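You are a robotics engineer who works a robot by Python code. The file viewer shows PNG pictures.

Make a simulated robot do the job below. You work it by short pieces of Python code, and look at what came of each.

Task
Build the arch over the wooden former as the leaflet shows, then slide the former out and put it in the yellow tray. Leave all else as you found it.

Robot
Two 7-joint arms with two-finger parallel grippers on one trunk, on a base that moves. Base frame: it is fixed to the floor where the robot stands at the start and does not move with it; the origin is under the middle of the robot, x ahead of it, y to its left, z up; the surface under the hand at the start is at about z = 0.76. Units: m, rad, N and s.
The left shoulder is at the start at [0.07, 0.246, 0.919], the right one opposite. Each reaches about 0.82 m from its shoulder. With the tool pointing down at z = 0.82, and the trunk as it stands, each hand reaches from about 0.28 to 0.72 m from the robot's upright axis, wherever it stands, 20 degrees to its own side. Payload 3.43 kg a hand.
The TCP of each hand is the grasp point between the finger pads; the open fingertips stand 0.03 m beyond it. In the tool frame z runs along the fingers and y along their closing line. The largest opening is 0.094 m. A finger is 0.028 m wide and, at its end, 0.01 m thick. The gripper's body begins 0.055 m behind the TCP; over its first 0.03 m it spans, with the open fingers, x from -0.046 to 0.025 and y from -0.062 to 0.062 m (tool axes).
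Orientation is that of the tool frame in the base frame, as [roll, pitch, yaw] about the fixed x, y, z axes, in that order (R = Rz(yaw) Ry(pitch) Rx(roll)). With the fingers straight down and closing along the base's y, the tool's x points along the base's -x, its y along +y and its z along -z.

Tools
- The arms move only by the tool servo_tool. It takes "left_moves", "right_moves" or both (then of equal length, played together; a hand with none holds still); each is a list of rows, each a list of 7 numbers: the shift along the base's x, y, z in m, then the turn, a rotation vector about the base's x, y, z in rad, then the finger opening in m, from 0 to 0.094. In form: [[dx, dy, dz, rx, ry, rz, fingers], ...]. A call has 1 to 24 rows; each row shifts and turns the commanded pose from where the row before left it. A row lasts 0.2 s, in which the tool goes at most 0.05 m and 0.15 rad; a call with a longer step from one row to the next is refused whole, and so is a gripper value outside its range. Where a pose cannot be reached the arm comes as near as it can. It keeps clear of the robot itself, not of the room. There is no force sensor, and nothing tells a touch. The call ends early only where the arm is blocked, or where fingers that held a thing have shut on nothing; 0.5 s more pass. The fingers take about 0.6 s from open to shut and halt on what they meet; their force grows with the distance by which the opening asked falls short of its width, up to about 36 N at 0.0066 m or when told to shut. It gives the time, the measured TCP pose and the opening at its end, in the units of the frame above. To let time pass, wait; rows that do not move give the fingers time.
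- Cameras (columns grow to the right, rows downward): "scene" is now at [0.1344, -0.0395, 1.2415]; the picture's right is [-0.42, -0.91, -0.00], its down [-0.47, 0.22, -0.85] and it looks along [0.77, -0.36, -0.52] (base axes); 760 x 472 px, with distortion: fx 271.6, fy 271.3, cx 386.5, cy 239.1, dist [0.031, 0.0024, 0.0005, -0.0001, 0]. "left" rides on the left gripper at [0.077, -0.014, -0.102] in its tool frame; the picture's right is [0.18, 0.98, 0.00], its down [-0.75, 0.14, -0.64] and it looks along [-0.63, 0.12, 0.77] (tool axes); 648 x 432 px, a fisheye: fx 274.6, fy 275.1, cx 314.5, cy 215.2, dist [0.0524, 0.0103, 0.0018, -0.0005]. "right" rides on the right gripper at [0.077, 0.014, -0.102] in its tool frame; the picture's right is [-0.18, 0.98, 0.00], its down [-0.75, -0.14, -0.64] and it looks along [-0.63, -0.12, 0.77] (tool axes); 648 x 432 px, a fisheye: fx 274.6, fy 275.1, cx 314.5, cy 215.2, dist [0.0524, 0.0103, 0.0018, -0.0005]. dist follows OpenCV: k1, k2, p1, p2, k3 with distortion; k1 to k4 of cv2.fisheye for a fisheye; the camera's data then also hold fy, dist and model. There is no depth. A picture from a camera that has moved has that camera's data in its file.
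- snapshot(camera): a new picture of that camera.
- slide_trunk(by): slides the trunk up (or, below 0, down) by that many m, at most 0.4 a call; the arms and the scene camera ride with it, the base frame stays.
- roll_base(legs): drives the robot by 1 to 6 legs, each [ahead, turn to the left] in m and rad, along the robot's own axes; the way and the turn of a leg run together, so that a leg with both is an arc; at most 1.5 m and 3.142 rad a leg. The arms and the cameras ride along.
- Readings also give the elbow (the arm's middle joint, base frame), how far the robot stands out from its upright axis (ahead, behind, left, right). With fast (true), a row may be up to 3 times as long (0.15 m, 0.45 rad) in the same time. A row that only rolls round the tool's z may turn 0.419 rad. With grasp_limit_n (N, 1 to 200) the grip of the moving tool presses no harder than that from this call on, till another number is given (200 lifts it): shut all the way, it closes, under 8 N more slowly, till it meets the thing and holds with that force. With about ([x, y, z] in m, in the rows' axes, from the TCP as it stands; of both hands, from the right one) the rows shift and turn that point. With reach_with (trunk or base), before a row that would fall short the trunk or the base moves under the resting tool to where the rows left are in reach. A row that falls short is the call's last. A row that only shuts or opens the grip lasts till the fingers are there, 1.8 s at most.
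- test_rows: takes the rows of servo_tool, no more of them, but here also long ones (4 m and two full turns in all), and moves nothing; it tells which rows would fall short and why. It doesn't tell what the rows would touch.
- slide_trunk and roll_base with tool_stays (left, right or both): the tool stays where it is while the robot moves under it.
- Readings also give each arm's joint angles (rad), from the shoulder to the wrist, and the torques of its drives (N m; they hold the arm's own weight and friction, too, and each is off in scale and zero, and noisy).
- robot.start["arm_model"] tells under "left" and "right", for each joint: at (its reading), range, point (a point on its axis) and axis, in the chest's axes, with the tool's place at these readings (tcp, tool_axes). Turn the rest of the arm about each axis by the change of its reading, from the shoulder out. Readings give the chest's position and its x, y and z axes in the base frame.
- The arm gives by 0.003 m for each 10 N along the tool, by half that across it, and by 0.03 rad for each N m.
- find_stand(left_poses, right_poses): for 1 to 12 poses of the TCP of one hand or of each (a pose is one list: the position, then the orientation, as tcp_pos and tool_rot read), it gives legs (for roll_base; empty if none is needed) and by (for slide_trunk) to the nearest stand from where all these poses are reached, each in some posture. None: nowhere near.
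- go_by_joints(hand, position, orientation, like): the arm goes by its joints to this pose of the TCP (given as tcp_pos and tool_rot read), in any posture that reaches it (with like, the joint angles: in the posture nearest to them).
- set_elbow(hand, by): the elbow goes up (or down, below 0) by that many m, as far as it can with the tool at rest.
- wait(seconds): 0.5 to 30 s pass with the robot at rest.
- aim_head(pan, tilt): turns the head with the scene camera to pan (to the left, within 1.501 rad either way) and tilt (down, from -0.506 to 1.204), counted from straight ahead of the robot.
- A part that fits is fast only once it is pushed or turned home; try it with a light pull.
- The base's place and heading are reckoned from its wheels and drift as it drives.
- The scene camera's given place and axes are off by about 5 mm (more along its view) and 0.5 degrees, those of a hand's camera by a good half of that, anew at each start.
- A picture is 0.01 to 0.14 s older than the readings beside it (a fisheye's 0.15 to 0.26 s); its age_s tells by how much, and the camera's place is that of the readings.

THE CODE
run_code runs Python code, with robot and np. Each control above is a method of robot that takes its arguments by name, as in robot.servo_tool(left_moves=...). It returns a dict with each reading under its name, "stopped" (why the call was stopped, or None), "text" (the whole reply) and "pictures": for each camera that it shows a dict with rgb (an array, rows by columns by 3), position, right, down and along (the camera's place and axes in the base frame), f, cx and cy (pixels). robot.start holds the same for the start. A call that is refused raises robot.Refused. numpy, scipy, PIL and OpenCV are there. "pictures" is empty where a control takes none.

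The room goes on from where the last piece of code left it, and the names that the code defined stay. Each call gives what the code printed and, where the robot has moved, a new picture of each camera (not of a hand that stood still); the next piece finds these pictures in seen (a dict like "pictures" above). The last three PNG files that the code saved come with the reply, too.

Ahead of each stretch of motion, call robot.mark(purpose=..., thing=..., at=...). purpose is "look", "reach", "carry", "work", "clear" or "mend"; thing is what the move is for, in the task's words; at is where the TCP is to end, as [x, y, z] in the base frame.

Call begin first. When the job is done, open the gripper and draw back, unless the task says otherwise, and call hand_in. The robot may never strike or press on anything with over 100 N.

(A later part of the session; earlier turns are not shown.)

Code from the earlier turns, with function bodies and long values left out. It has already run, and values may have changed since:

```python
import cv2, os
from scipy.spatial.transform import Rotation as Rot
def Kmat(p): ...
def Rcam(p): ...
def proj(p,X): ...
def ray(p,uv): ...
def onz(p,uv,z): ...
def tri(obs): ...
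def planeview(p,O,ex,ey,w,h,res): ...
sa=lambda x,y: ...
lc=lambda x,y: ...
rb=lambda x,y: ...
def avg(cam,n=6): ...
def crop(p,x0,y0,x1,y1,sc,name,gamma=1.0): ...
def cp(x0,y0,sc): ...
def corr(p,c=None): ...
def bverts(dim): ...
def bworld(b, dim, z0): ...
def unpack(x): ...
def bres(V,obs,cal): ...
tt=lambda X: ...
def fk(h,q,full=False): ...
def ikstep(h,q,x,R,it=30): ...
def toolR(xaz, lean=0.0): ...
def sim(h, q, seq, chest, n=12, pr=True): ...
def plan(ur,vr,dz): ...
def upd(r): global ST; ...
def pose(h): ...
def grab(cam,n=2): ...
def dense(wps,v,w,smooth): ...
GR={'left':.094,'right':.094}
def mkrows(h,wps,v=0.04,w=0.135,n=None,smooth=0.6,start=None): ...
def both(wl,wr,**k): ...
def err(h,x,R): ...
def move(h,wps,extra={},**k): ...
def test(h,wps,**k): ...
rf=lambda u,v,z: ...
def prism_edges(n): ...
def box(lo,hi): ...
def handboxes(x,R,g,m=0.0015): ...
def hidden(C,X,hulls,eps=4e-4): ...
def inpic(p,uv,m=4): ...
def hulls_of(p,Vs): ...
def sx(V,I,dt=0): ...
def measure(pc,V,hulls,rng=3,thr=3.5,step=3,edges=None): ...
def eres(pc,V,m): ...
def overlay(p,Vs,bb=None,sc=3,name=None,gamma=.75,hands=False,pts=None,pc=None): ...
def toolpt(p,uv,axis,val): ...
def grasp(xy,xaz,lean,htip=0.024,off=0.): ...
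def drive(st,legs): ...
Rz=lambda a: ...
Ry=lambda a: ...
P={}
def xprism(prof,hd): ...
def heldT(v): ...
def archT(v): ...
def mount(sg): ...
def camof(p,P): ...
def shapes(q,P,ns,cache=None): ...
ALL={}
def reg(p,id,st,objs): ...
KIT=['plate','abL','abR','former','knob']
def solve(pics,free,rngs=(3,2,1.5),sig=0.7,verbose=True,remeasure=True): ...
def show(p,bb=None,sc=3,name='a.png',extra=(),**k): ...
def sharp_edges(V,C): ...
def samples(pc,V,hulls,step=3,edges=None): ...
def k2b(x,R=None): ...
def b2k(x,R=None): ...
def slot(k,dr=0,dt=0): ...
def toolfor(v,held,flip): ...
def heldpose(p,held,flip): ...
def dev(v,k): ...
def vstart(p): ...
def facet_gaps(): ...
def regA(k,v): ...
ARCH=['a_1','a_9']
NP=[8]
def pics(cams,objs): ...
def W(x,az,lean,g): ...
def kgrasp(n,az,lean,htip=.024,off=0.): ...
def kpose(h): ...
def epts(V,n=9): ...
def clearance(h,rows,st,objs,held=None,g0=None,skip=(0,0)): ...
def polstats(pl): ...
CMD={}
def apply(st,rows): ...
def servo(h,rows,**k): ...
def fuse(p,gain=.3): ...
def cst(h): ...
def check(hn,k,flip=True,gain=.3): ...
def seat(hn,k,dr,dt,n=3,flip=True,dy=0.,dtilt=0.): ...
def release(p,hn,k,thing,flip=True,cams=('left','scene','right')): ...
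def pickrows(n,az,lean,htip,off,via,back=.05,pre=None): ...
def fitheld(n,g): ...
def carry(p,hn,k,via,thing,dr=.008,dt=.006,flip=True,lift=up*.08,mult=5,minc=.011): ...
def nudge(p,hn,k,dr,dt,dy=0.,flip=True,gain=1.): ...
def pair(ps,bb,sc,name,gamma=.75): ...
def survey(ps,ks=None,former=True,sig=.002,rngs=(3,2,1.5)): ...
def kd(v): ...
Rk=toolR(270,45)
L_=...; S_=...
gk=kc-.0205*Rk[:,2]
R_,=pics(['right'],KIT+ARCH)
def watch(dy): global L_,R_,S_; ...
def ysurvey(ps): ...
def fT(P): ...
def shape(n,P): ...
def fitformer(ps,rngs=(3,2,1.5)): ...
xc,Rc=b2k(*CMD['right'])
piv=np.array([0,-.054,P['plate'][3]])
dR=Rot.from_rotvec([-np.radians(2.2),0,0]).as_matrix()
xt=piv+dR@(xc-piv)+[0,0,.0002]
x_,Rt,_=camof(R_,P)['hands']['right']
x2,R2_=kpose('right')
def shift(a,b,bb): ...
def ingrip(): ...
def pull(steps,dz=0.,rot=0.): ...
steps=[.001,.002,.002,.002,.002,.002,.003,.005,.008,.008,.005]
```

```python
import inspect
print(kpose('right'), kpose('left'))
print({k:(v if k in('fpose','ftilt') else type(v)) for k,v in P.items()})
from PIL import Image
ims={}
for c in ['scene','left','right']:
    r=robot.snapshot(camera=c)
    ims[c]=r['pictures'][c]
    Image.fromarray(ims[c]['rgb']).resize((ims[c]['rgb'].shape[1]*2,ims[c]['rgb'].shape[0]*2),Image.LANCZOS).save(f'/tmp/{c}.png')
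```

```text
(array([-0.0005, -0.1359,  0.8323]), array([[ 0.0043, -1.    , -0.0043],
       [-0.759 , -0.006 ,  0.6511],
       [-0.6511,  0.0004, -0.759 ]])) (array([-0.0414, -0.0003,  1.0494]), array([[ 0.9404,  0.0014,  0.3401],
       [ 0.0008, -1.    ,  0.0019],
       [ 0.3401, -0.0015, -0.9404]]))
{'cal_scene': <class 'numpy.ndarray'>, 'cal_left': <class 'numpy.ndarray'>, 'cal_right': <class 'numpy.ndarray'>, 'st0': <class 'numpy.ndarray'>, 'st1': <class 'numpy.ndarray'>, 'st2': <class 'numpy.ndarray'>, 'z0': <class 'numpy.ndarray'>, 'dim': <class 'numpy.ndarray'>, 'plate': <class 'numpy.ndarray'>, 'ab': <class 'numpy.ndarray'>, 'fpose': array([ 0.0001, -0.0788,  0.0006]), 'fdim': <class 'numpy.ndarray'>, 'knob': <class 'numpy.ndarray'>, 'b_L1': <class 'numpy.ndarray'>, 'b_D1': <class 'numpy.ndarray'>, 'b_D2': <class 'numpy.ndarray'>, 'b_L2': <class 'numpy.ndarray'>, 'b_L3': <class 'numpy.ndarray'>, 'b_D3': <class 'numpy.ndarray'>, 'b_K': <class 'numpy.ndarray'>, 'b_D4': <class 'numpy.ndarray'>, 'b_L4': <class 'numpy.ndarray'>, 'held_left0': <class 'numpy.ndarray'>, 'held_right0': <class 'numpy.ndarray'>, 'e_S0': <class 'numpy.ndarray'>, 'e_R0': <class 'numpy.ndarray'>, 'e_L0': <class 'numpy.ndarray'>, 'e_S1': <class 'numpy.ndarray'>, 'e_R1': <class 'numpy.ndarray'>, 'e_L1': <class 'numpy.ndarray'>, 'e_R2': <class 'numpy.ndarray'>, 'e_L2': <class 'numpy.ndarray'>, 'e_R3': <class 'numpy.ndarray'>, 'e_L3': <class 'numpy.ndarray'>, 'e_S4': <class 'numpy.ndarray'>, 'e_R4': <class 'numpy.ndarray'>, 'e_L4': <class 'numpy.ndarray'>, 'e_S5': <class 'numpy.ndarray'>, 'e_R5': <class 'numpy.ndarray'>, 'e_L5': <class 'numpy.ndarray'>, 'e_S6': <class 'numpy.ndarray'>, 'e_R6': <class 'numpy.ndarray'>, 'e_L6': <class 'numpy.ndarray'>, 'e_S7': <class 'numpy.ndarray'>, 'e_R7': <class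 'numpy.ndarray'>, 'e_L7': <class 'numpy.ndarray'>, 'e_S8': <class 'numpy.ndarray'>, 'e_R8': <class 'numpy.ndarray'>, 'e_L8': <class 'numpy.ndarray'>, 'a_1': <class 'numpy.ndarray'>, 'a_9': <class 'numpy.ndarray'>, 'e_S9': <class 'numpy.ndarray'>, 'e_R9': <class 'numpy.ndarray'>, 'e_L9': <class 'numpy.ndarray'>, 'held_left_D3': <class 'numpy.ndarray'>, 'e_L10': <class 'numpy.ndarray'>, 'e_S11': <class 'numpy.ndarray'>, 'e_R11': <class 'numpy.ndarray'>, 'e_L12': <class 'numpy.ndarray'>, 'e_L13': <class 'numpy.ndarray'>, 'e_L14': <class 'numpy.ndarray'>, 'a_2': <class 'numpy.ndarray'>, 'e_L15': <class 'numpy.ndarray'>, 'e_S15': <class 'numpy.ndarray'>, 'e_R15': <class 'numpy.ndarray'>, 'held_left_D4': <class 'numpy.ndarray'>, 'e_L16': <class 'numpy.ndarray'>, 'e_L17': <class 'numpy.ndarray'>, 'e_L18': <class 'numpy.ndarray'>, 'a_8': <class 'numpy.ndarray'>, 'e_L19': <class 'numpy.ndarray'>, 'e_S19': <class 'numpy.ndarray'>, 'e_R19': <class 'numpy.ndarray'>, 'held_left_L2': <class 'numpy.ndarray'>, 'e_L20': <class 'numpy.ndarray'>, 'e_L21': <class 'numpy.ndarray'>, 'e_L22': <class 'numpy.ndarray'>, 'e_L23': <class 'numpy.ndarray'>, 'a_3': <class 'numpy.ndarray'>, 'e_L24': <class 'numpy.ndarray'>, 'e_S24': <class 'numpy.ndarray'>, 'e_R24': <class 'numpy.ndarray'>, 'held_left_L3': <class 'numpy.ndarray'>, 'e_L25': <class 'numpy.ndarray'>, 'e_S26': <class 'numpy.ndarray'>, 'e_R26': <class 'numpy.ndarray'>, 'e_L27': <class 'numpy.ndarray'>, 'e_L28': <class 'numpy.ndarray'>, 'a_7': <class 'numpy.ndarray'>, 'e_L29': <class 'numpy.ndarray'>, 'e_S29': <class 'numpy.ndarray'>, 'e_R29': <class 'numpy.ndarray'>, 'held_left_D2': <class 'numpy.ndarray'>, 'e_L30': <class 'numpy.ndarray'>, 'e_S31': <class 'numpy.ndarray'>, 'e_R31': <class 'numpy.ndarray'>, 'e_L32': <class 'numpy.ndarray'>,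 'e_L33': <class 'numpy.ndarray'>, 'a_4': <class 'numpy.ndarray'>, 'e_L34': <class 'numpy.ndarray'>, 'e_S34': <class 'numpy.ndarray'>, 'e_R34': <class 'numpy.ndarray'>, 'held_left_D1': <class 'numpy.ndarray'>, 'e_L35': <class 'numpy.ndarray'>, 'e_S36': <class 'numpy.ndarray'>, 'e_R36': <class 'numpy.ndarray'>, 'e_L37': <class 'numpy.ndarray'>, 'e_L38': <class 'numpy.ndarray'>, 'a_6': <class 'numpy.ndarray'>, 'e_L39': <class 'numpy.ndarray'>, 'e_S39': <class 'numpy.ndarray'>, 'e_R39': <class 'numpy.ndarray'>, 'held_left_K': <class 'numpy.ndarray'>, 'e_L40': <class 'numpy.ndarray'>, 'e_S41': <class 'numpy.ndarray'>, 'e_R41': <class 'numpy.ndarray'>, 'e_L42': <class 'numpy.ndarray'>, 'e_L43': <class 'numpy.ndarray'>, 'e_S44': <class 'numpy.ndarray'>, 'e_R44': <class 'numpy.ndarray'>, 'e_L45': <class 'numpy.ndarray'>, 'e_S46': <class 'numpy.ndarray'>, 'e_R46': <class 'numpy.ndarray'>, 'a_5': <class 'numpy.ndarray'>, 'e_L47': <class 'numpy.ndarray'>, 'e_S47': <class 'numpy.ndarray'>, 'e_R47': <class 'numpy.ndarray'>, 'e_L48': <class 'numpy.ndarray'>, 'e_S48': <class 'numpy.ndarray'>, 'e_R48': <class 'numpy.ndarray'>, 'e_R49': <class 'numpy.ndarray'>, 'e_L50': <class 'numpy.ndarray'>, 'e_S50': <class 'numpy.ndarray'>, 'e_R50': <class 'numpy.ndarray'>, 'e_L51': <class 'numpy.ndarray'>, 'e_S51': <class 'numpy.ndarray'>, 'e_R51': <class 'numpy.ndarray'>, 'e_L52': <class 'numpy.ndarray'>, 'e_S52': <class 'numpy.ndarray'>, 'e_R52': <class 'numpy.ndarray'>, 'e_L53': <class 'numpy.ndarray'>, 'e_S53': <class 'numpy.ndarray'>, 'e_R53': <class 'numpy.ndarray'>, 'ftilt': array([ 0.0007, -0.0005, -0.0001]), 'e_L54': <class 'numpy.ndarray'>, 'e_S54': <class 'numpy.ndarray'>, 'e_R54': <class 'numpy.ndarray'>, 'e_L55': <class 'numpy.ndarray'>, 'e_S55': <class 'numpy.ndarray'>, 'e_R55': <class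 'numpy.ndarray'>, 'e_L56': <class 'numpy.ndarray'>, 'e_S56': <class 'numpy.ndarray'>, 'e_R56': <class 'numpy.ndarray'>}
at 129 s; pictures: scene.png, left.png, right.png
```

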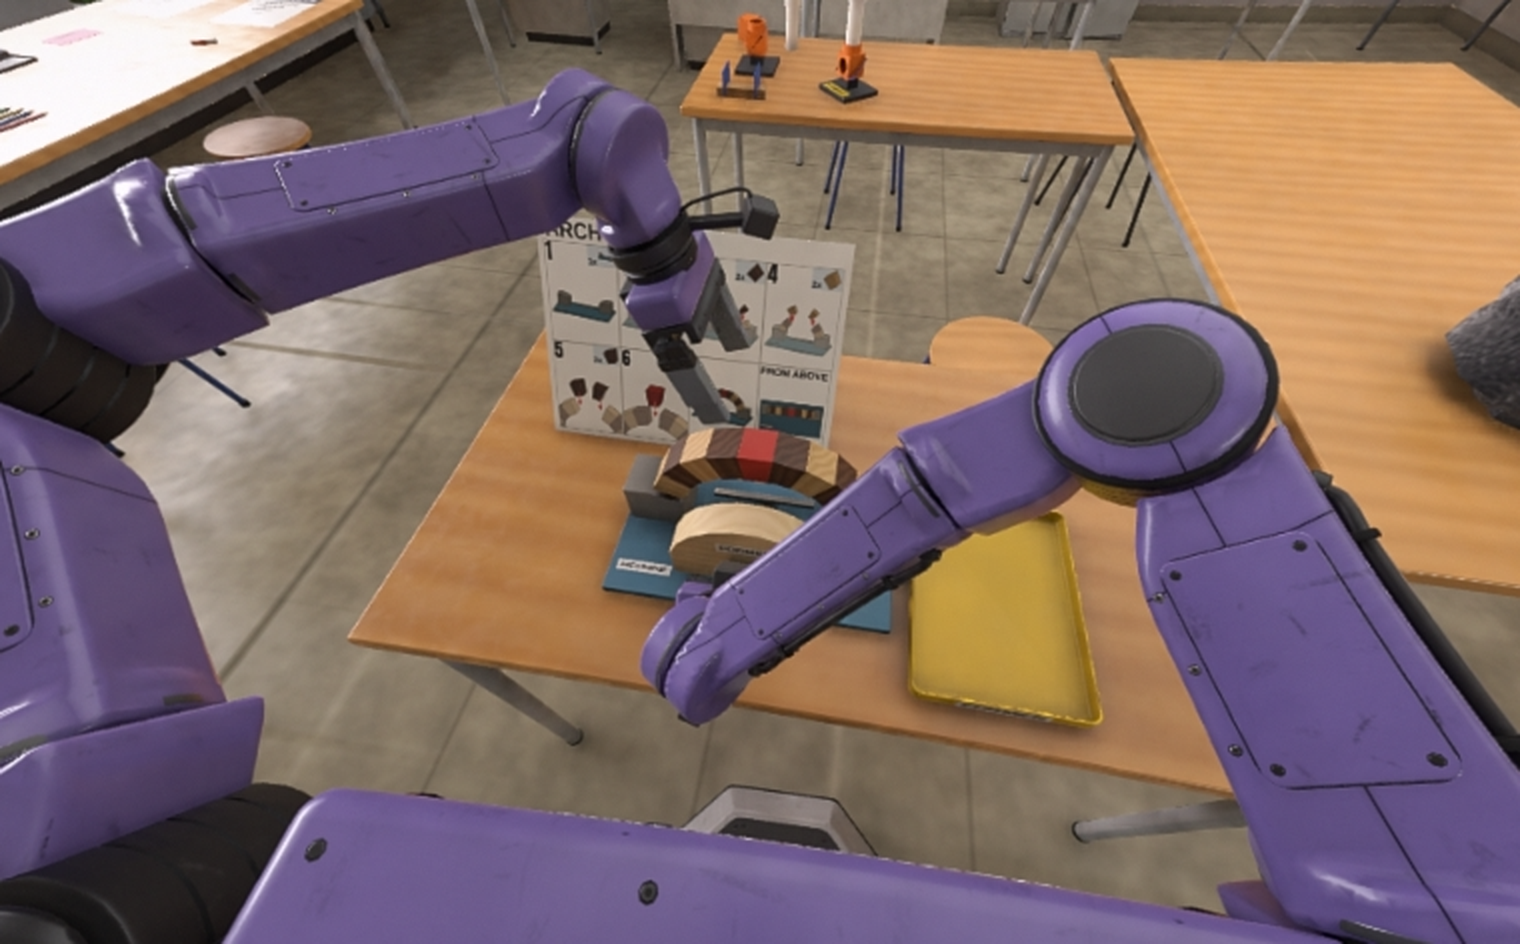

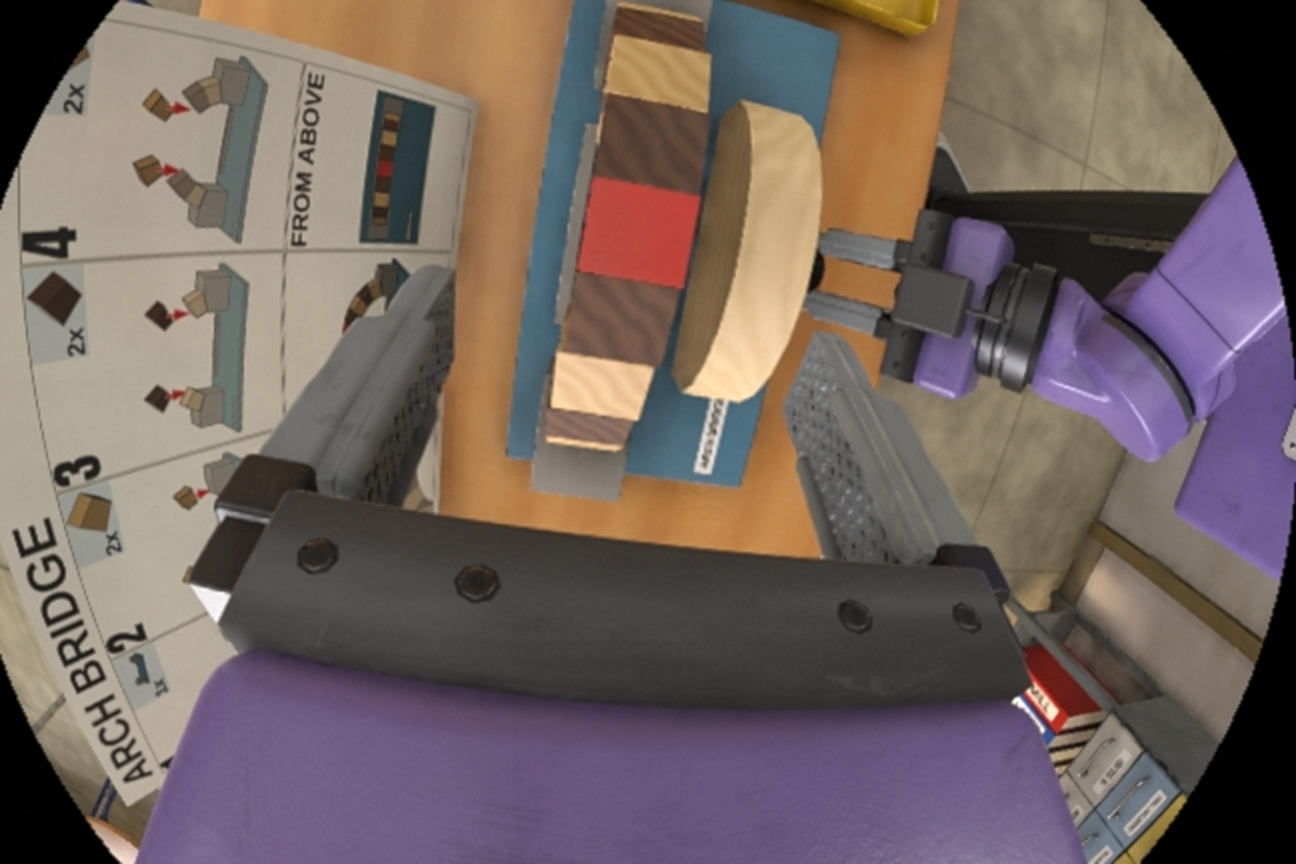

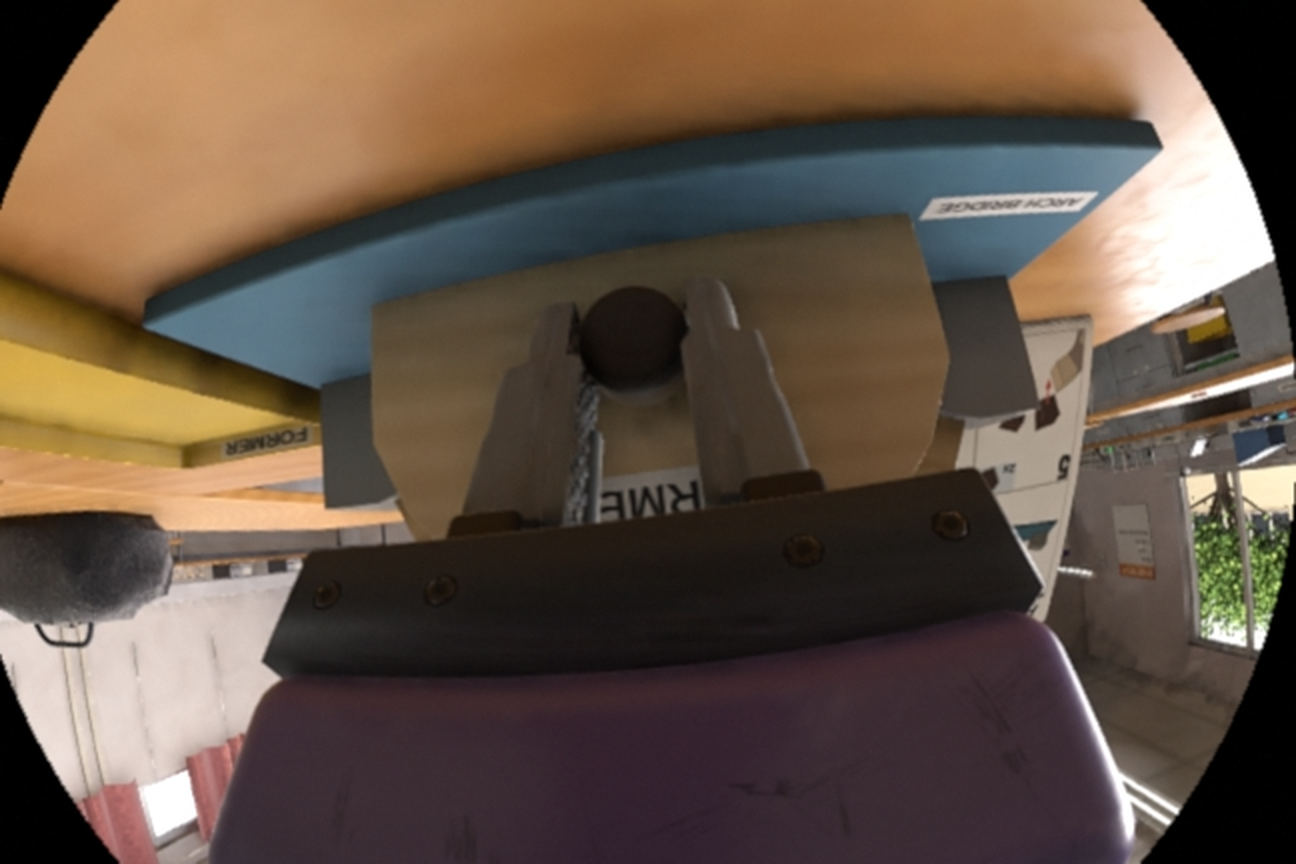

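```python
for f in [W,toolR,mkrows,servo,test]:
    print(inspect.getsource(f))
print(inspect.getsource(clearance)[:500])
print(P['knob'],P['fdim'],KIT,ARCH)
xk,Rk_=kpose('right')
Vf=(shape('former',P)-xk)@Rk_; Vk=(shape('knob',P)-xk)@Rk_
print('knob in tool',Vk.mean(0), 'kit',shape('knob',P).mean(0))
print(b2k(*CMD['right']), GR)
```

```text
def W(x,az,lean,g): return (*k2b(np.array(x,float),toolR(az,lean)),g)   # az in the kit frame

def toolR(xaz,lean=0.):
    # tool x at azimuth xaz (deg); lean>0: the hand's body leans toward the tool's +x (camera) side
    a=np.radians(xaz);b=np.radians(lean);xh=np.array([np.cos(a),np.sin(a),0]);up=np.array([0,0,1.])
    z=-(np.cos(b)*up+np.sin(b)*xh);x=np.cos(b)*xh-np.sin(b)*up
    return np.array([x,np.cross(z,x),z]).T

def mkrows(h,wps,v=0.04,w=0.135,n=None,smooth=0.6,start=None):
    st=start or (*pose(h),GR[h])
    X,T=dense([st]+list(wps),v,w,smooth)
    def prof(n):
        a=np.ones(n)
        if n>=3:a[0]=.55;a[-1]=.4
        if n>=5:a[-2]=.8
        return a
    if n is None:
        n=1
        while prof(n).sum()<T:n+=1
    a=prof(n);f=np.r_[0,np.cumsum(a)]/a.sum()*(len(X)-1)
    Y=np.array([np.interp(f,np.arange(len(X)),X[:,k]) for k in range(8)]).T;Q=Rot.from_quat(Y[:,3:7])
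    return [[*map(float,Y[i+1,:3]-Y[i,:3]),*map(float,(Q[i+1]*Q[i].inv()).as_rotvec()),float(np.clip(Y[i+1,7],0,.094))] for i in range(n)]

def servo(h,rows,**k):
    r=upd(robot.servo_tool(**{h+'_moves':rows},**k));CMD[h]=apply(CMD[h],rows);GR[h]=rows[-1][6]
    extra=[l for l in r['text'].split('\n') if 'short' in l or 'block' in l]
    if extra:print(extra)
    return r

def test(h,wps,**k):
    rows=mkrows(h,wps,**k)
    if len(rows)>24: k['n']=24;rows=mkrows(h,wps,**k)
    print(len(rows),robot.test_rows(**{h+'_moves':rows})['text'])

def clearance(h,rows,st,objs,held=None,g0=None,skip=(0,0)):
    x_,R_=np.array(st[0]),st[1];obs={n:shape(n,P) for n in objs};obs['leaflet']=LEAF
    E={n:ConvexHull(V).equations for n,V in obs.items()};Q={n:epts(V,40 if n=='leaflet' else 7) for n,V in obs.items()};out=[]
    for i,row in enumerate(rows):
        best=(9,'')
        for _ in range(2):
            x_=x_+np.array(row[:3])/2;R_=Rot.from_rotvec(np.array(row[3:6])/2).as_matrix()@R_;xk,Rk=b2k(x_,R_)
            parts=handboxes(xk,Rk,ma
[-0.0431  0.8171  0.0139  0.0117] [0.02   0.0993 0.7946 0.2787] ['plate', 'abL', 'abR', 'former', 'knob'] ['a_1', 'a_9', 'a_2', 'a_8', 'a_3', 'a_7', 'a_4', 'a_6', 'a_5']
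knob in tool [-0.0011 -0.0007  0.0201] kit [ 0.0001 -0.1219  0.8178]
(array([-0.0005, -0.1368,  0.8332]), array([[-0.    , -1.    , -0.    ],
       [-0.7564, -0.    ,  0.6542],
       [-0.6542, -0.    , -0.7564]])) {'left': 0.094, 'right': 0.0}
at 129 s; pictures: none, as the robot has not moved
```

```python
kc=Vk.mean(0)
def WK(k,az,lean,g=0.): return W(np.array(k)-toolR(az,lean)@kc,az,lean,g)
def swung(phi):  # phi>0: the former sags (crown away from robot)
    return (Vf-kc)@Rot.from_rotvec([0,np.radians(phi),0]).as_matrix().T+kc
print((swung(30)@Rk_.T+xk)[16],(swung(0)@Rk_.T+xk)[16])
w1=[WK([.008,-.140,.832],268,38),WK([.07,-.16,.875],252,22)]
rows1=mkrows('right',w1,start=cst('right'),v=.022,w=.09)
print(len(rows1),robot.test_rows(right_moves=rows1)['text'])
OB=['abL','abR']+ARCH
for phi in (0,15,30,50,70):
    print(phi,end=' ');clearance('right',rows1,cst('right'),OB,held=swung(phi))
# lowest point by row
x_,R_=CMD['right']
for row in rows1:
    x_,R_=apply((x_,R_),[row]);a,b=b2k(x_,R_)
    print(np.round(a+b@kc,3),[round((swung(p)@b.T+a)[:,2].min(),3) for p in (0,15,30,50,70)])
w2=[WK([.2,-.135,.89],208,-20),WK([.28,-.078,.875],180,-49),WK([.287,-.068,.83],180,-49)]
test('right',w1+w2,start=cst('right'))
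w2b=[WK([.2,-.135,.89],208,10),WK([.28,-.078,.875],180,0),WK([.287,-.068,.83],180,0)]
test('right',w1+w2b,start=cst('right'))
w2c=[WK([.2,-.135,.89],208,20),WK([.28,-.078,.875],180,20),WK([.287,-.068,.83],180,20)]
test('right',w1+w2c,start=cst('right'))
```

```text
[-0.0139 -0.0293  0.8519] [-0.0137 -0.0588  0.8936]
7 every row is in reach
0 clear: 32(abL/held) 37(abL/held) 37(a_5/held) 34(a_5/held) 32(a_5/held) 30(a_5/held) 30(a_5/held)
15 clear: 18(a_6/held) 20(a_5/held) 23(a_5/held) 23(a_5/held) 24(a_5/held) 25(a_6/held) 25(a_6/held)
30 clear: 20(abR/held) 22(a_7/held) 22(a_6/held) 21(a_7/held) 22(a_7/held) 23(a_7/held) 25(a_7/held)
50 clear: 22(abR/held) 25(abR/held) 26(abR/held) 27(abR/held) 26(abR/held) 29(abR/held) 30(abR/held)
70 clear: 28(abR/held) 31(abR/held) 34(abR/held) 35(abR/held) 40(abR/held) 46(abR/held) 50(abR/held)
[ 0.005 -0.131  0.825] [np.float64(0.781), np.float64(0.766), np.float64(0.756), np.float64(0.749), np.float64(0.751)]
[ 0.015 -0.141  0.836] [np.float64(0.788), np.float64(0.775), np.float64(0.765), np.float64(0.76), np.float64(0.763)]
[ 0.028 -0.146  0.845] [np.float64(0.794), np.float64(0.781), np.float64(0.772), np.float64(0.769), np.float64(0.774)]
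[ 0.041 -0.15   0.854] [np.float64(0.8), np.float64(0.788), np.float64(0.78), np.float64(0.778), np.float64(0.785)]
[ 0.054 -0.155  0.864] [np.float64(0.806), np.float64(0.795), np.float64(0.789), np.float64(0.788), np.float64(0.797)]
[ 0.065 -0.158  0.871] [np.float64(0.812), np.float64(0.801), np.float64(0.796), np.float64(0.796), np.float64(0.806)]
[ 0.07  -0.16   0.875] [np.float64(0.814), np.float64(0.804), np.float64(0.799), np.float64(0.8), np.float64(0.81)]
19 every row is in reach
16 every row is in reach
16 every row is in reach
at 129 s; pictures: scene
```

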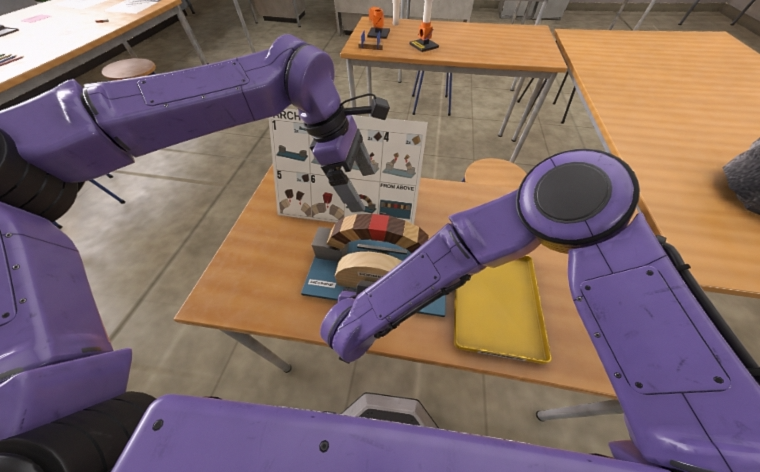

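```python
w1=[WK([.008,-.142,.836],268,38),WK([.075,-.165,.882],252,20)]
rows1=mkrows('right',w1,start=cst('right'),v=.022,w=.09)
t=robot.test_rows(right_moves=rows1)['text'];print(len(rows1),t)
assert 'every row' in t
robot.mark(purpose='carry',thing='wooden former',at=[float(v) for v in WK([.287,-.068,.83],180,-30)[0]])
r=servo('right',rows1)
print(r['text'][:900])
```

```text
8 every row is in reach
time: 131.0
left_tcp_pos: [0.6709, -0.3307, 1.0494]
left_tool_rot: [-3.14, -0.347, -0.138]
left_finger_gap: 0.0934
left_joint angles: [2.019, 0.735, 1.311, 1.682, 1.663, 1.576, -1.199]
left_joint torques: [14.38, -1.71, 10.99, -2.16, 0.18, -0.16, -0.28]
left_elbow: [0.3403, -0.5266, 1.2162]
right_tcp_pos: [0.7607, -0.5167, 0.8996]
right_tool_rot: [3.141, 0.346, -2.018]
right_finger_gap: 0.0269
right_joint angles: [2.028, 0.155, 1.166, 2.189, -1.187, -1.532, 2.793]
right_joint torques: [10.95, 2.67, 6.53, -2.78, -0.43, -0.17, 0.02]
right_elbow: [1.028, -0.5428, 1.2368]
right joints allow a turn about the tool's z of: [0.524, -6.283]
trunk travel left (down, up): [-0.699, 0.141]
robot x, y, heading: [0.7313, -0.8497, 1.475]
stands out: [0.573, 0.272, 0.493, 0.34]
chest position: [0.7318, -0.8499, 1.1197]
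chest axes: [[0.0958, 0.9954, -0.0004], [-0.9954, 0.0958, -0.0002], [-0.0001, 0.0004,
at 131 s; pictures: scene, right
```

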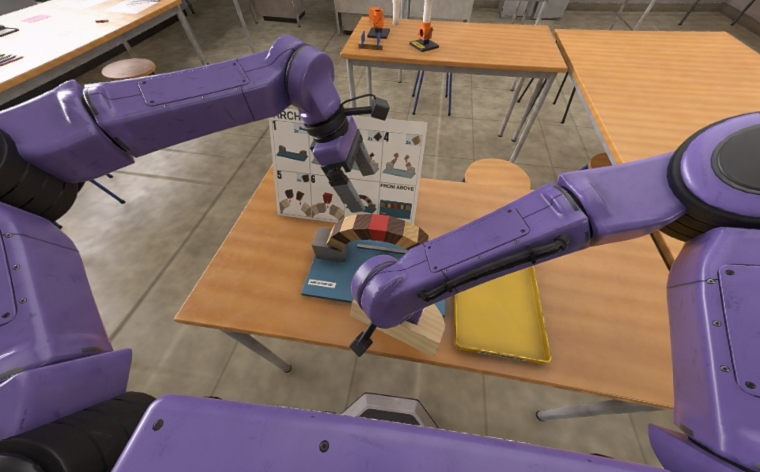

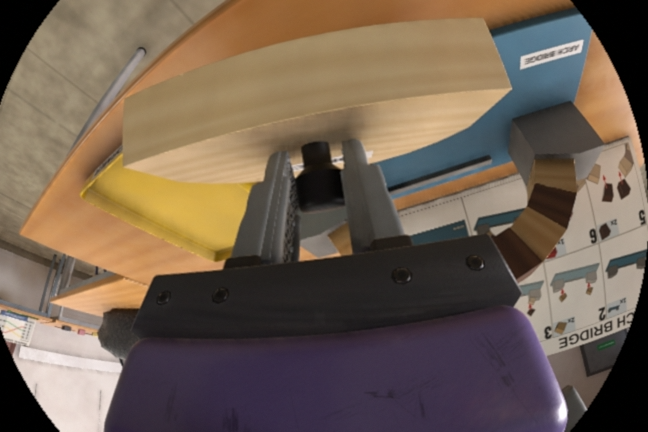

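```python
ps=pics(['right','left','scene'],['plate','abL','abR']+ARCH)
crop(ps[0],100,0,540,240,3,'/tmp/a.png',0.8)
crop(ps[1],220,0,560,260,4,'/tmp/b.png',0.8)
crop(ps[2],290,190,570,380,4,'/tmp/c.png',0.9)
print(np.round(shape('former',P),3))
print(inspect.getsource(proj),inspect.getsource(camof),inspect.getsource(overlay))
```

```text
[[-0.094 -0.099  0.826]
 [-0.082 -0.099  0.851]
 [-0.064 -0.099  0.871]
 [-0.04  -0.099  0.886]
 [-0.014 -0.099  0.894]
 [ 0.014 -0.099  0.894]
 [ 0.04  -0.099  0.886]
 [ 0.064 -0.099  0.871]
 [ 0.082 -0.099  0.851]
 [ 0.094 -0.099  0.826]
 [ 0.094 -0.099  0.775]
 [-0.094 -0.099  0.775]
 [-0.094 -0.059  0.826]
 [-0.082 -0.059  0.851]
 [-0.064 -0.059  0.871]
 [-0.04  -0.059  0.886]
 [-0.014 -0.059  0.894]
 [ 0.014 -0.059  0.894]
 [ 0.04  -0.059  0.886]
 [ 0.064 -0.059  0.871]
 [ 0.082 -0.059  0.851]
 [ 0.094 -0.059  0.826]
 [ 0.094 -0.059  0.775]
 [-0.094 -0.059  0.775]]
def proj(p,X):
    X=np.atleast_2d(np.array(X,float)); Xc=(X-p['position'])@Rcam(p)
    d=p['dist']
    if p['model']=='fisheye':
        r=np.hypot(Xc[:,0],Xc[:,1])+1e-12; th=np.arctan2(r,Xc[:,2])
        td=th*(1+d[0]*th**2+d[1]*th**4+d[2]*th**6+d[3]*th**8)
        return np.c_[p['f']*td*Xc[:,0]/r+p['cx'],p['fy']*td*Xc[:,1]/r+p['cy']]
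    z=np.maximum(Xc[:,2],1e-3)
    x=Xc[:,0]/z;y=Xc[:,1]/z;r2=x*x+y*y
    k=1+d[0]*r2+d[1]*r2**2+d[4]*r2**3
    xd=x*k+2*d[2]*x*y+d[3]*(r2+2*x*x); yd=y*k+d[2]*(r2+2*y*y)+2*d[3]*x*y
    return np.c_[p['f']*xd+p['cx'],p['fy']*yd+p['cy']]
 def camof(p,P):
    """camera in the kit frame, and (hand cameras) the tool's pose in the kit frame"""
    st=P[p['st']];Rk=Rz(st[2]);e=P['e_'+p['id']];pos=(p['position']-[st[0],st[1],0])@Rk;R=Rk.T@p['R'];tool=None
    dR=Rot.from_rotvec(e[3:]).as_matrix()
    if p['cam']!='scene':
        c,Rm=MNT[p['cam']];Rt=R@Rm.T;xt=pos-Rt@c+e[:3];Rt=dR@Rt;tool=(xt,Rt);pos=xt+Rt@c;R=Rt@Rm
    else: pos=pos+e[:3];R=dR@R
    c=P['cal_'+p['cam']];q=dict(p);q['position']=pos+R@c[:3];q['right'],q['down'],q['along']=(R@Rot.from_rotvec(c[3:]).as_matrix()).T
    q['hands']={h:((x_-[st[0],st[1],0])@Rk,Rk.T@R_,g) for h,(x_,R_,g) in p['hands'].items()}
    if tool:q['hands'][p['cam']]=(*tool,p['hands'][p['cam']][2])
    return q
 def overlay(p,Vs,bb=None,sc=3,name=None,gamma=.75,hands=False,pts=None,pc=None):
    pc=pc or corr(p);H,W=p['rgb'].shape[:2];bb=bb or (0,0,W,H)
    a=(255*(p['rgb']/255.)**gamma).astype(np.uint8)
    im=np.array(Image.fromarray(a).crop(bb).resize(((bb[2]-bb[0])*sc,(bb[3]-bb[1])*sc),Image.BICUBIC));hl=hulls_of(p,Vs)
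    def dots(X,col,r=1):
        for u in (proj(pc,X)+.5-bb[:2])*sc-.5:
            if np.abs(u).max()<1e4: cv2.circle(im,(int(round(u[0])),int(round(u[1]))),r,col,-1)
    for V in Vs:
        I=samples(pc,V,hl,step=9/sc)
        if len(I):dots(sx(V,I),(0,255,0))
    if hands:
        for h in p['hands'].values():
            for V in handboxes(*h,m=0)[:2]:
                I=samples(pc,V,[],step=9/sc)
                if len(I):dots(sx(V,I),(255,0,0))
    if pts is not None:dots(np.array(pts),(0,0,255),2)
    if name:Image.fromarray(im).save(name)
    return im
at 131 s; pictures: a.png, b.png, c.png
```

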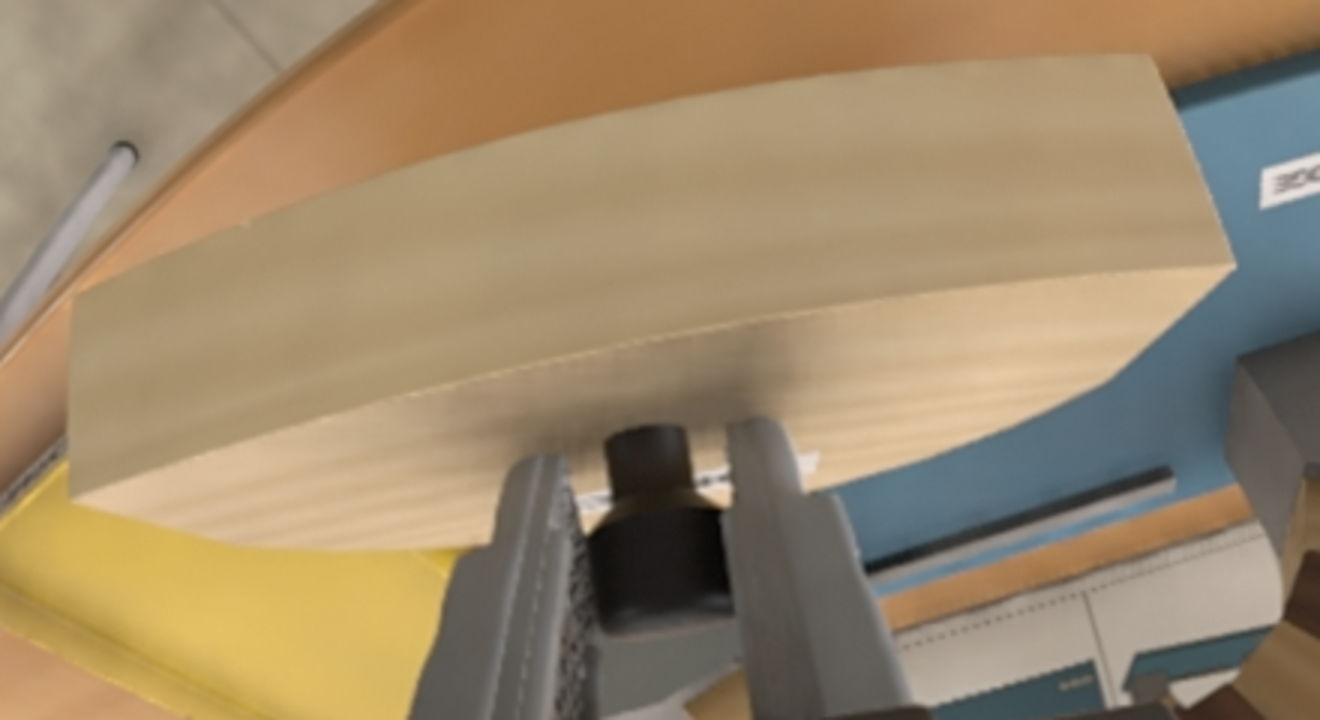

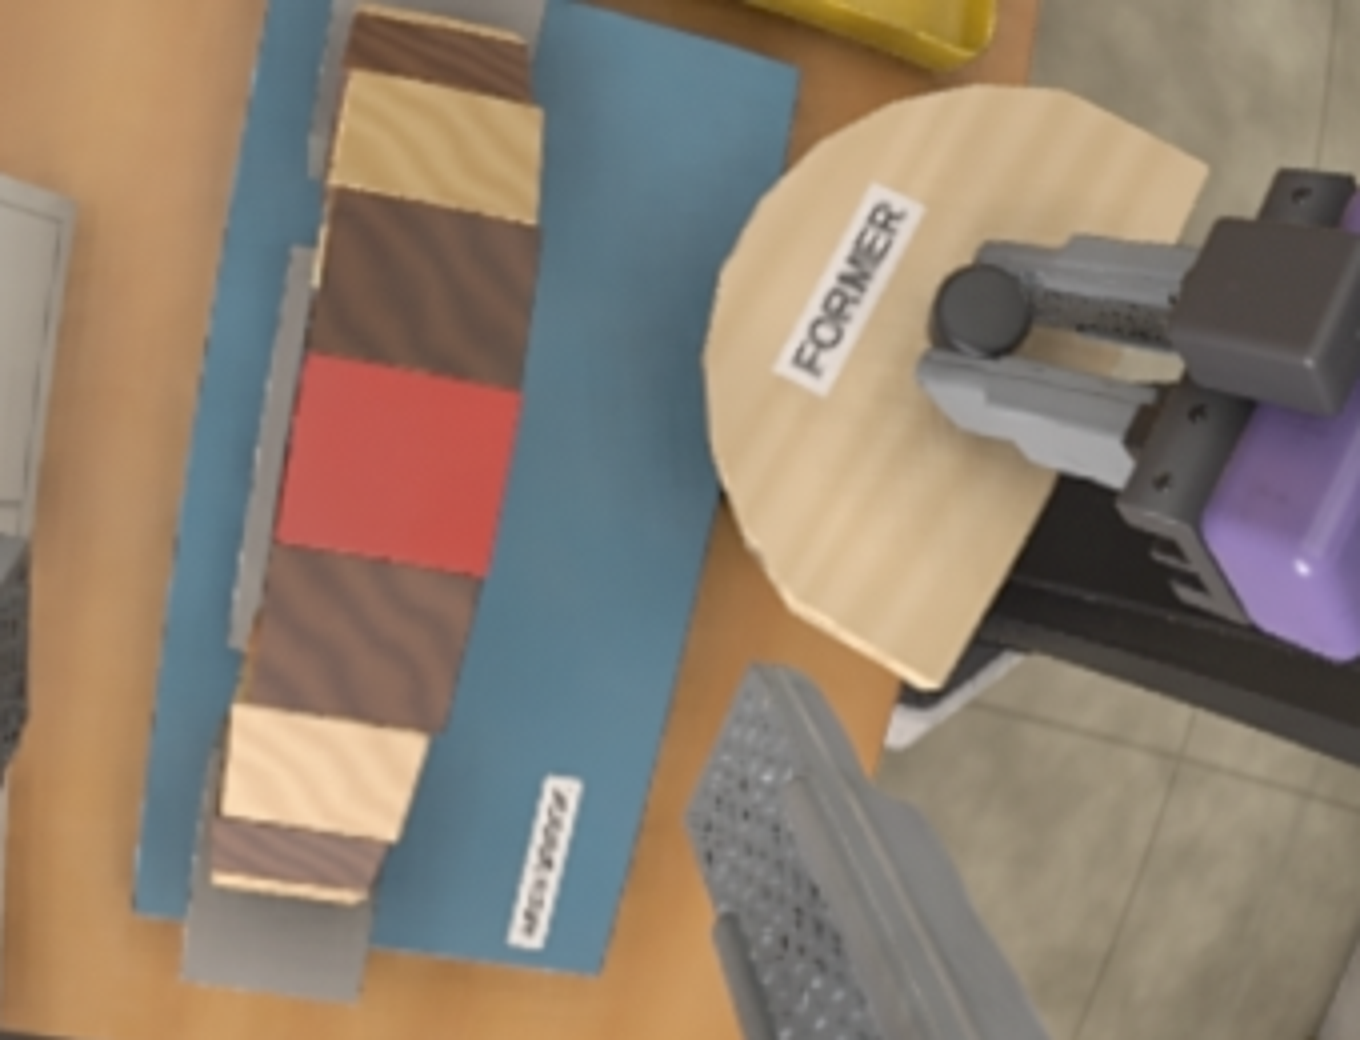

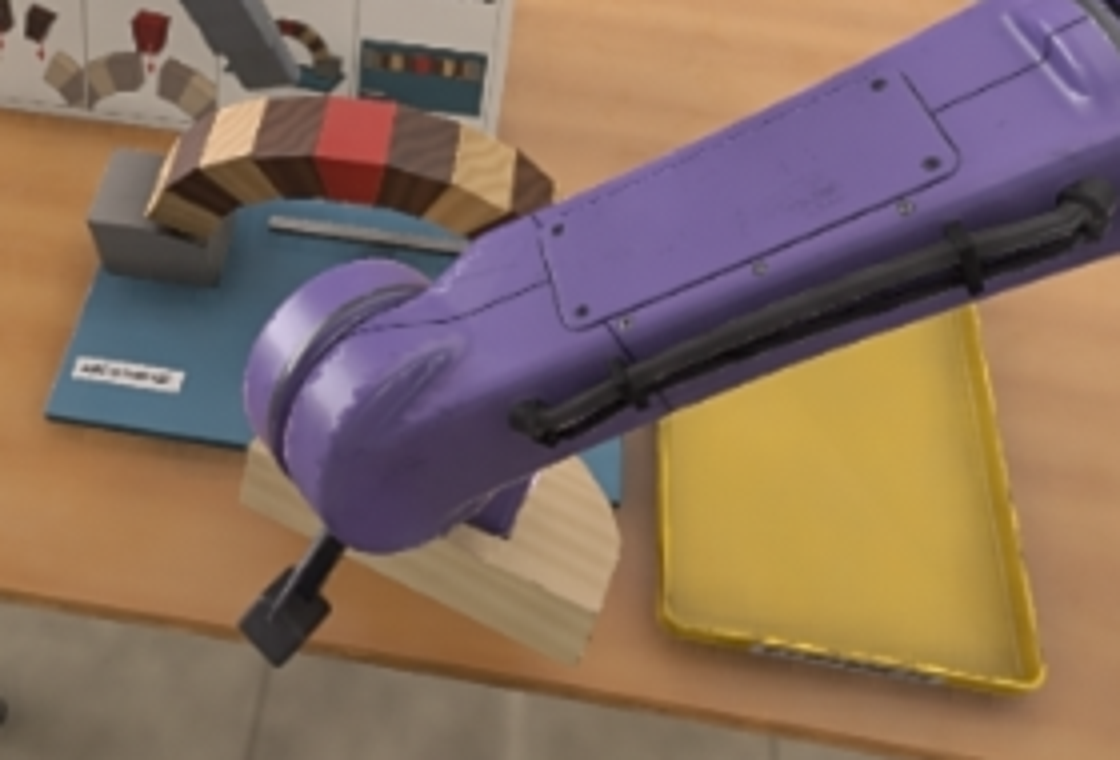

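```python
from scipy.optimize import least_squares
qs=[camof(p,P) for p in ps]
xt,Rt,_=qs[0]['hands']['right']
def u(px,o,sc): return (np.array(px)+.5)/sc+o-.5
obs=[(0,10,u((70,500),(100,0),3)),(0,11,u((1237,266),(100,0),3)),(0,22,u((74,294),(100,0),3)),(0,23,u((1151,56),(100,0),3)),(0,0,u((1108,381),(100,0),3)),
     (1,10,u((1210,168),(220,0),4)),(1,11,u((940,684),(220,0),4)),(1,0,u((792,597),(220,0),4)),(1,9,u((1060,90),(220,0),4)),
     (2,22,u((578,664),(290,190),4)),(2,23,u((240,500),(290,190),4))]
def Vt(x,V=None): return ((Vf if V is None else V)-kc)@Rot.from_rotvec(x[3:]).as_matrix().T+kc+x[:3]
def res(x):
    V=Vt(x)@Rt.T+xt
    return np.concatenate([(proj(qs[c],V[i])[0]-uv)*(1 if c==0 else .5) for c,i,uv in obs])
s=least_squares(res,[0,0,0,0,1.1,0]);hx=s.x
print(np.round(hx[:3]*1e3,1),np.round(np.degrees(hx[3:]),1),np.round(s.fun,1))
V=Vt(hx)@Rt.T+xt
print(np.round(V[[16,17,22,23]],4)); d=V[[16,17]].mean(0)-V[[22,23]].mean(0);print('crown elevation',np.degrees(np.arcsin(d[2]/np.linalg.norm(d))))
print('knob',Vt(hx,Vk).mean(0)@Rt.T+xt,kpose('right')[0],xt)
# tray check in scene
q=qs[2]
for px in [(660,630),(1043,688),(975,305)]:
    print(np.round(onz(q,u(px,(290,190),4),.783),3))
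```

```text
[-7.6  1.3  2.4] [ 1.  96.2 -0.2] [ 0.1  0.3  0.   0.6  0.1 -0.2 -0.6 -0.7 -0.   0.4 -0.2  0.2 -0.3  0.7 -0.1  0.6  0.1  0.2 -1.   0.8 -0.7  0.4]
[[ 0.0758 -0.1175  0.7914]
 [ 0.1022 -0.1256  0.7918]
 [ 0.1477 -0.2499  0.8468]
 [-0.0328 -0.1948  0.8442]]
crown elevation -27.059278217071025
knob [ 0.0764 -0.1584  0.8823] [ 0.0732 -0.1721  0.8996] [ 0.0722 -0.1737  0.9006]
[[ 0.203 -0.206  0.783]]
[[ 0.402 -0.201  0.783]]
[[0.405 0.036 0.783]]
at 131 s; pictures: none, as the robot has not moved
```

```python
Vh=Vt(hx);kc2=Vt(hx,Vk).mean(0)
def WK2(k,az,lean,g=0.): return W(np.array(k)-toolR(az,lean)@kc2,az,lean,g)
def trace(rows):
    x_,R_=CMD['right']
    for row in rows:
        x_,R_=apply((x_,R_),[row]);a,b=b2k(x_,R_);V=Vh@b.T+a;C=box([.065,-.035,-.14],[.11,.035,-.09])@b.T+a
        print(np.round(a+b@kc2,3),'former',np.round(V.min(0),3),np.round(V.max(0),3),'cam zmin',round(C[:,2].min(),3))
wA=[WK2([.22,-.14,.895],305,34),WK2([.315,-.072,.875],357,46),WK2([.319,-.068,.852],360,47)]
rowsA=mkrows('right',wA,start=cst('right'),v=.03,w=.125)
print(len(rowsA),robot.test_rows(right_moves=rowsA)['text'])
clearance('right',rowsA,cst('right'),OB,held=Vh);trace(rowsA)
test('right',wA+[WK2([.319,-.068,.825],360,47)],start=cst('right'))
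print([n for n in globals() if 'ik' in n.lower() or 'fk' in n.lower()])
print(robot.start['arm_model']['right'])
```

```text
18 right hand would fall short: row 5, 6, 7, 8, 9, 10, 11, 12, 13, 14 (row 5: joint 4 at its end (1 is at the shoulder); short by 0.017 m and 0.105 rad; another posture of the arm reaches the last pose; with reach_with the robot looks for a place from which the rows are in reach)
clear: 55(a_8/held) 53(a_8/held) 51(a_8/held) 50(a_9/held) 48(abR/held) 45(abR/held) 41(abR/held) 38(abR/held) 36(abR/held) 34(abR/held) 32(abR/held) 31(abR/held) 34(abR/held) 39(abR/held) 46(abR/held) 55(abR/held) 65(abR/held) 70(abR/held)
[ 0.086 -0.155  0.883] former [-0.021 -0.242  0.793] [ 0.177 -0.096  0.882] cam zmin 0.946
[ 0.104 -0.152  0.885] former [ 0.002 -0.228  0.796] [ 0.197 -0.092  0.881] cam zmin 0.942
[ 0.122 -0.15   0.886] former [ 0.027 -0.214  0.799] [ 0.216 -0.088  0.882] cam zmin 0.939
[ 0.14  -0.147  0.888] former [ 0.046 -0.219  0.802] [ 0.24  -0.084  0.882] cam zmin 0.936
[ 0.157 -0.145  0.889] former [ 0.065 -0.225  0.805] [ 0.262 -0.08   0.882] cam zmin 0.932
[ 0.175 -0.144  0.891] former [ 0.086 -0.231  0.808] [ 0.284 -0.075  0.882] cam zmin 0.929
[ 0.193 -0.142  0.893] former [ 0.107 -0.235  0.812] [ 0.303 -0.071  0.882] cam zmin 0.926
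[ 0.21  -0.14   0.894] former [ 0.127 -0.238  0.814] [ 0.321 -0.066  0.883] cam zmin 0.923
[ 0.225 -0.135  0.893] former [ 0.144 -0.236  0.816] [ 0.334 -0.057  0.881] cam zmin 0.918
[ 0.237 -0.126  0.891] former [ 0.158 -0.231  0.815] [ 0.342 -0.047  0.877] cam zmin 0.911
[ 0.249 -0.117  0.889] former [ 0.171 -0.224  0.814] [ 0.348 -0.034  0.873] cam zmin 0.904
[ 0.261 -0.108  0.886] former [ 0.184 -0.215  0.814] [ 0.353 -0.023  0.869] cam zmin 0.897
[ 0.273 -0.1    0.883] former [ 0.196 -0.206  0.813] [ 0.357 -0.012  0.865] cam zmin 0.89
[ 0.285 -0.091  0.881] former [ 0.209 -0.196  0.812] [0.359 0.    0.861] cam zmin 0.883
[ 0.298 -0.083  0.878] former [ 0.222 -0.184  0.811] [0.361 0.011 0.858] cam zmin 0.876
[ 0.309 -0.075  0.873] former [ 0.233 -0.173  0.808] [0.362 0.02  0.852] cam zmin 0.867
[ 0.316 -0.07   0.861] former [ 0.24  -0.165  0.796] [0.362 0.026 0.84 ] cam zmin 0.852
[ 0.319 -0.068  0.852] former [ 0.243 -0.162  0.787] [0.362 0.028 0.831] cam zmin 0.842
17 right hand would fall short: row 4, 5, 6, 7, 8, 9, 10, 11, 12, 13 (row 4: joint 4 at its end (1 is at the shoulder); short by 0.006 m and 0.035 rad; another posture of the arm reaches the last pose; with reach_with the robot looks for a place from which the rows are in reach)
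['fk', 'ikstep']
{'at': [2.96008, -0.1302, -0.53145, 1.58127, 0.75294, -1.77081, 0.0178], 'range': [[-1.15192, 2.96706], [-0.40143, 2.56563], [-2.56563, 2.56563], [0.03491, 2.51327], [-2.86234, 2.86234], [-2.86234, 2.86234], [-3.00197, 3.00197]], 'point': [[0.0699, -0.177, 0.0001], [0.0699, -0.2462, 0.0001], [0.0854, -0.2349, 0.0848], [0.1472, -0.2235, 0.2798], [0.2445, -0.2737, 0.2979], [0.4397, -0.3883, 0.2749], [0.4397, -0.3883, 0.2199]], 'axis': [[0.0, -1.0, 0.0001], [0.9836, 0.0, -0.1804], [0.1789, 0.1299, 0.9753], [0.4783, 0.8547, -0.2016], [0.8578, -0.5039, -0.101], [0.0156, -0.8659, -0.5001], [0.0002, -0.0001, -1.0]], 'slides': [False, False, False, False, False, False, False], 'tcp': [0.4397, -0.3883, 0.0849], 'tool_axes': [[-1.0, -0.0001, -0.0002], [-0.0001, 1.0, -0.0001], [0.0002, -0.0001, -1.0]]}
at 131 s; pictures: scene
```

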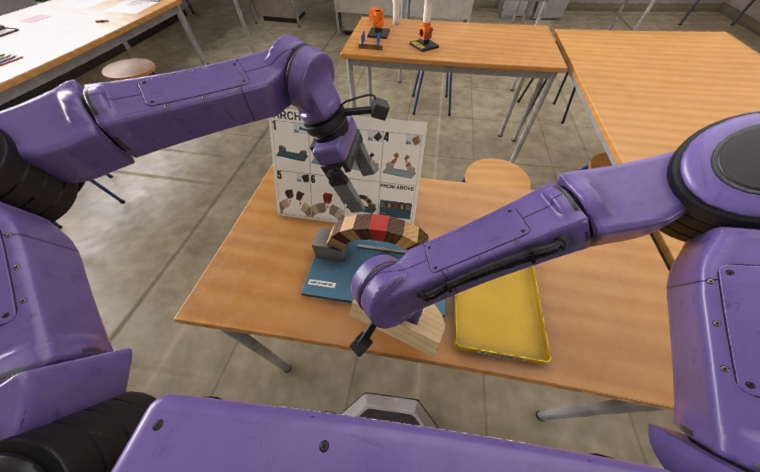

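```python
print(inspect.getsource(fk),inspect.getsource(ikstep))
cands={
'B':[WK2([.2,-.135,.895],300,18),WK2([.29,-.075,.885],345,28),WK2([.319,-.06,.852],360,47)],
'C':[WK2([.19,-.13,.895],315,18),WK2([.285,-.07,.885],355,26),WK2([.319,-.06,.852],360,47)],
'D':[WK2([.17,-.14,.895],330,18),WK2([.275,-.075,.885],360,26),WK2([.319,-.06,.852],360,47)],
}
for n,w in cands.items():
    rows=mkrows('right',w,start=cst('right'),v=.03,w=.135)
    print(n,len(rows),robot.test_rows(right_moves=rows)['text'])
    print(clearance('right',rows,cst('right'),OB,held=Vh).min())
```

```text
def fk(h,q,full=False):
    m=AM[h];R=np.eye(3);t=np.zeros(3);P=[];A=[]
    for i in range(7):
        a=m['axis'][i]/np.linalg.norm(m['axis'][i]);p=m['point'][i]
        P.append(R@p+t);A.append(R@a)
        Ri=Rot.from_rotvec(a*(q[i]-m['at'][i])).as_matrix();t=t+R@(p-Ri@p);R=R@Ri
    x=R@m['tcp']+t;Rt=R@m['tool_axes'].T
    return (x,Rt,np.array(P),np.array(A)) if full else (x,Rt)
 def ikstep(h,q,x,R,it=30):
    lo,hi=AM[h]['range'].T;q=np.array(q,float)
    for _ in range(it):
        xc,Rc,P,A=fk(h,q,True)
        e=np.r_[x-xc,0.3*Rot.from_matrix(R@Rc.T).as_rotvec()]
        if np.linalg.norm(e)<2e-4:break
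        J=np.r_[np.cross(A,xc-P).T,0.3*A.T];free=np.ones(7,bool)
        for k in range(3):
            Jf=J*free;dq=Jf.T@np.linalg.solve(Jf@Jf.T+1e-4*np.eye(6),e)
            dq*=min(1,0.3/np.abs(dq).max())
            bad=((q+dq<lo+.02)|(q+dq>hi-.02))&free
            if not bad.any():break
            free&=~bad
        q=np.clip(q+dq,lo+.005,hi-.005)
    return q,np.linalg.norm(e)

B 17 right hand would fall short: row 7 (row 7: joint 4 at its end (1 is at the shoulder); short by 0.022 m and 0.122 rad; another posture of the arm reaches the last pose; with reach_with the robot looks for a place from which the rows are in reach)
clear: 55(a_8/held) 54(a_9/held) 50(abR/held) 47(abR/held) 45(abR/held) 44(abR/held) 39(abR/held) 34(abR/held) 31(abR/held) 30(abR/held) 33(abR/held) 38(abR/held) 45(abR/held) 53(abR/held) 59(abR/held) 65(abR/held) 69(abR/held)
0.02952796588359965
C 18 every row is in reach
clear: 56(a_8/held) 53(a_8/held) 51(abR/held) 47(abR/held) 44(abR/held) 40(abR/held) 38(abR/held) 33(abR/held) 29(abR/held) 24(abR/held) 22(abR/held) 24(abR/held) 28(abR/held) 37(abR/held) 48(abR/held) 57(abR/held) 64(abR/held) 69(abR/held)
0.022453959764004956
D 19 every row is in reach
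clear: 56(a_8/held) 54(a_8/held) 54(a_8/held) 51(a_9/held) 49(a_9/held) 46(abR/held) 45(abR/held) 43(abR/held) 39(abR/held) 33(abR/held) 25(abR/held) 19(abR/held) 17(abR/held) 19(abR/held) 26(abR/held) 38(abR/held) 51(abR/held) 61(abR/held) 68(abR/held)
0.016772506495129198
at 131 s; pictures: scene
```

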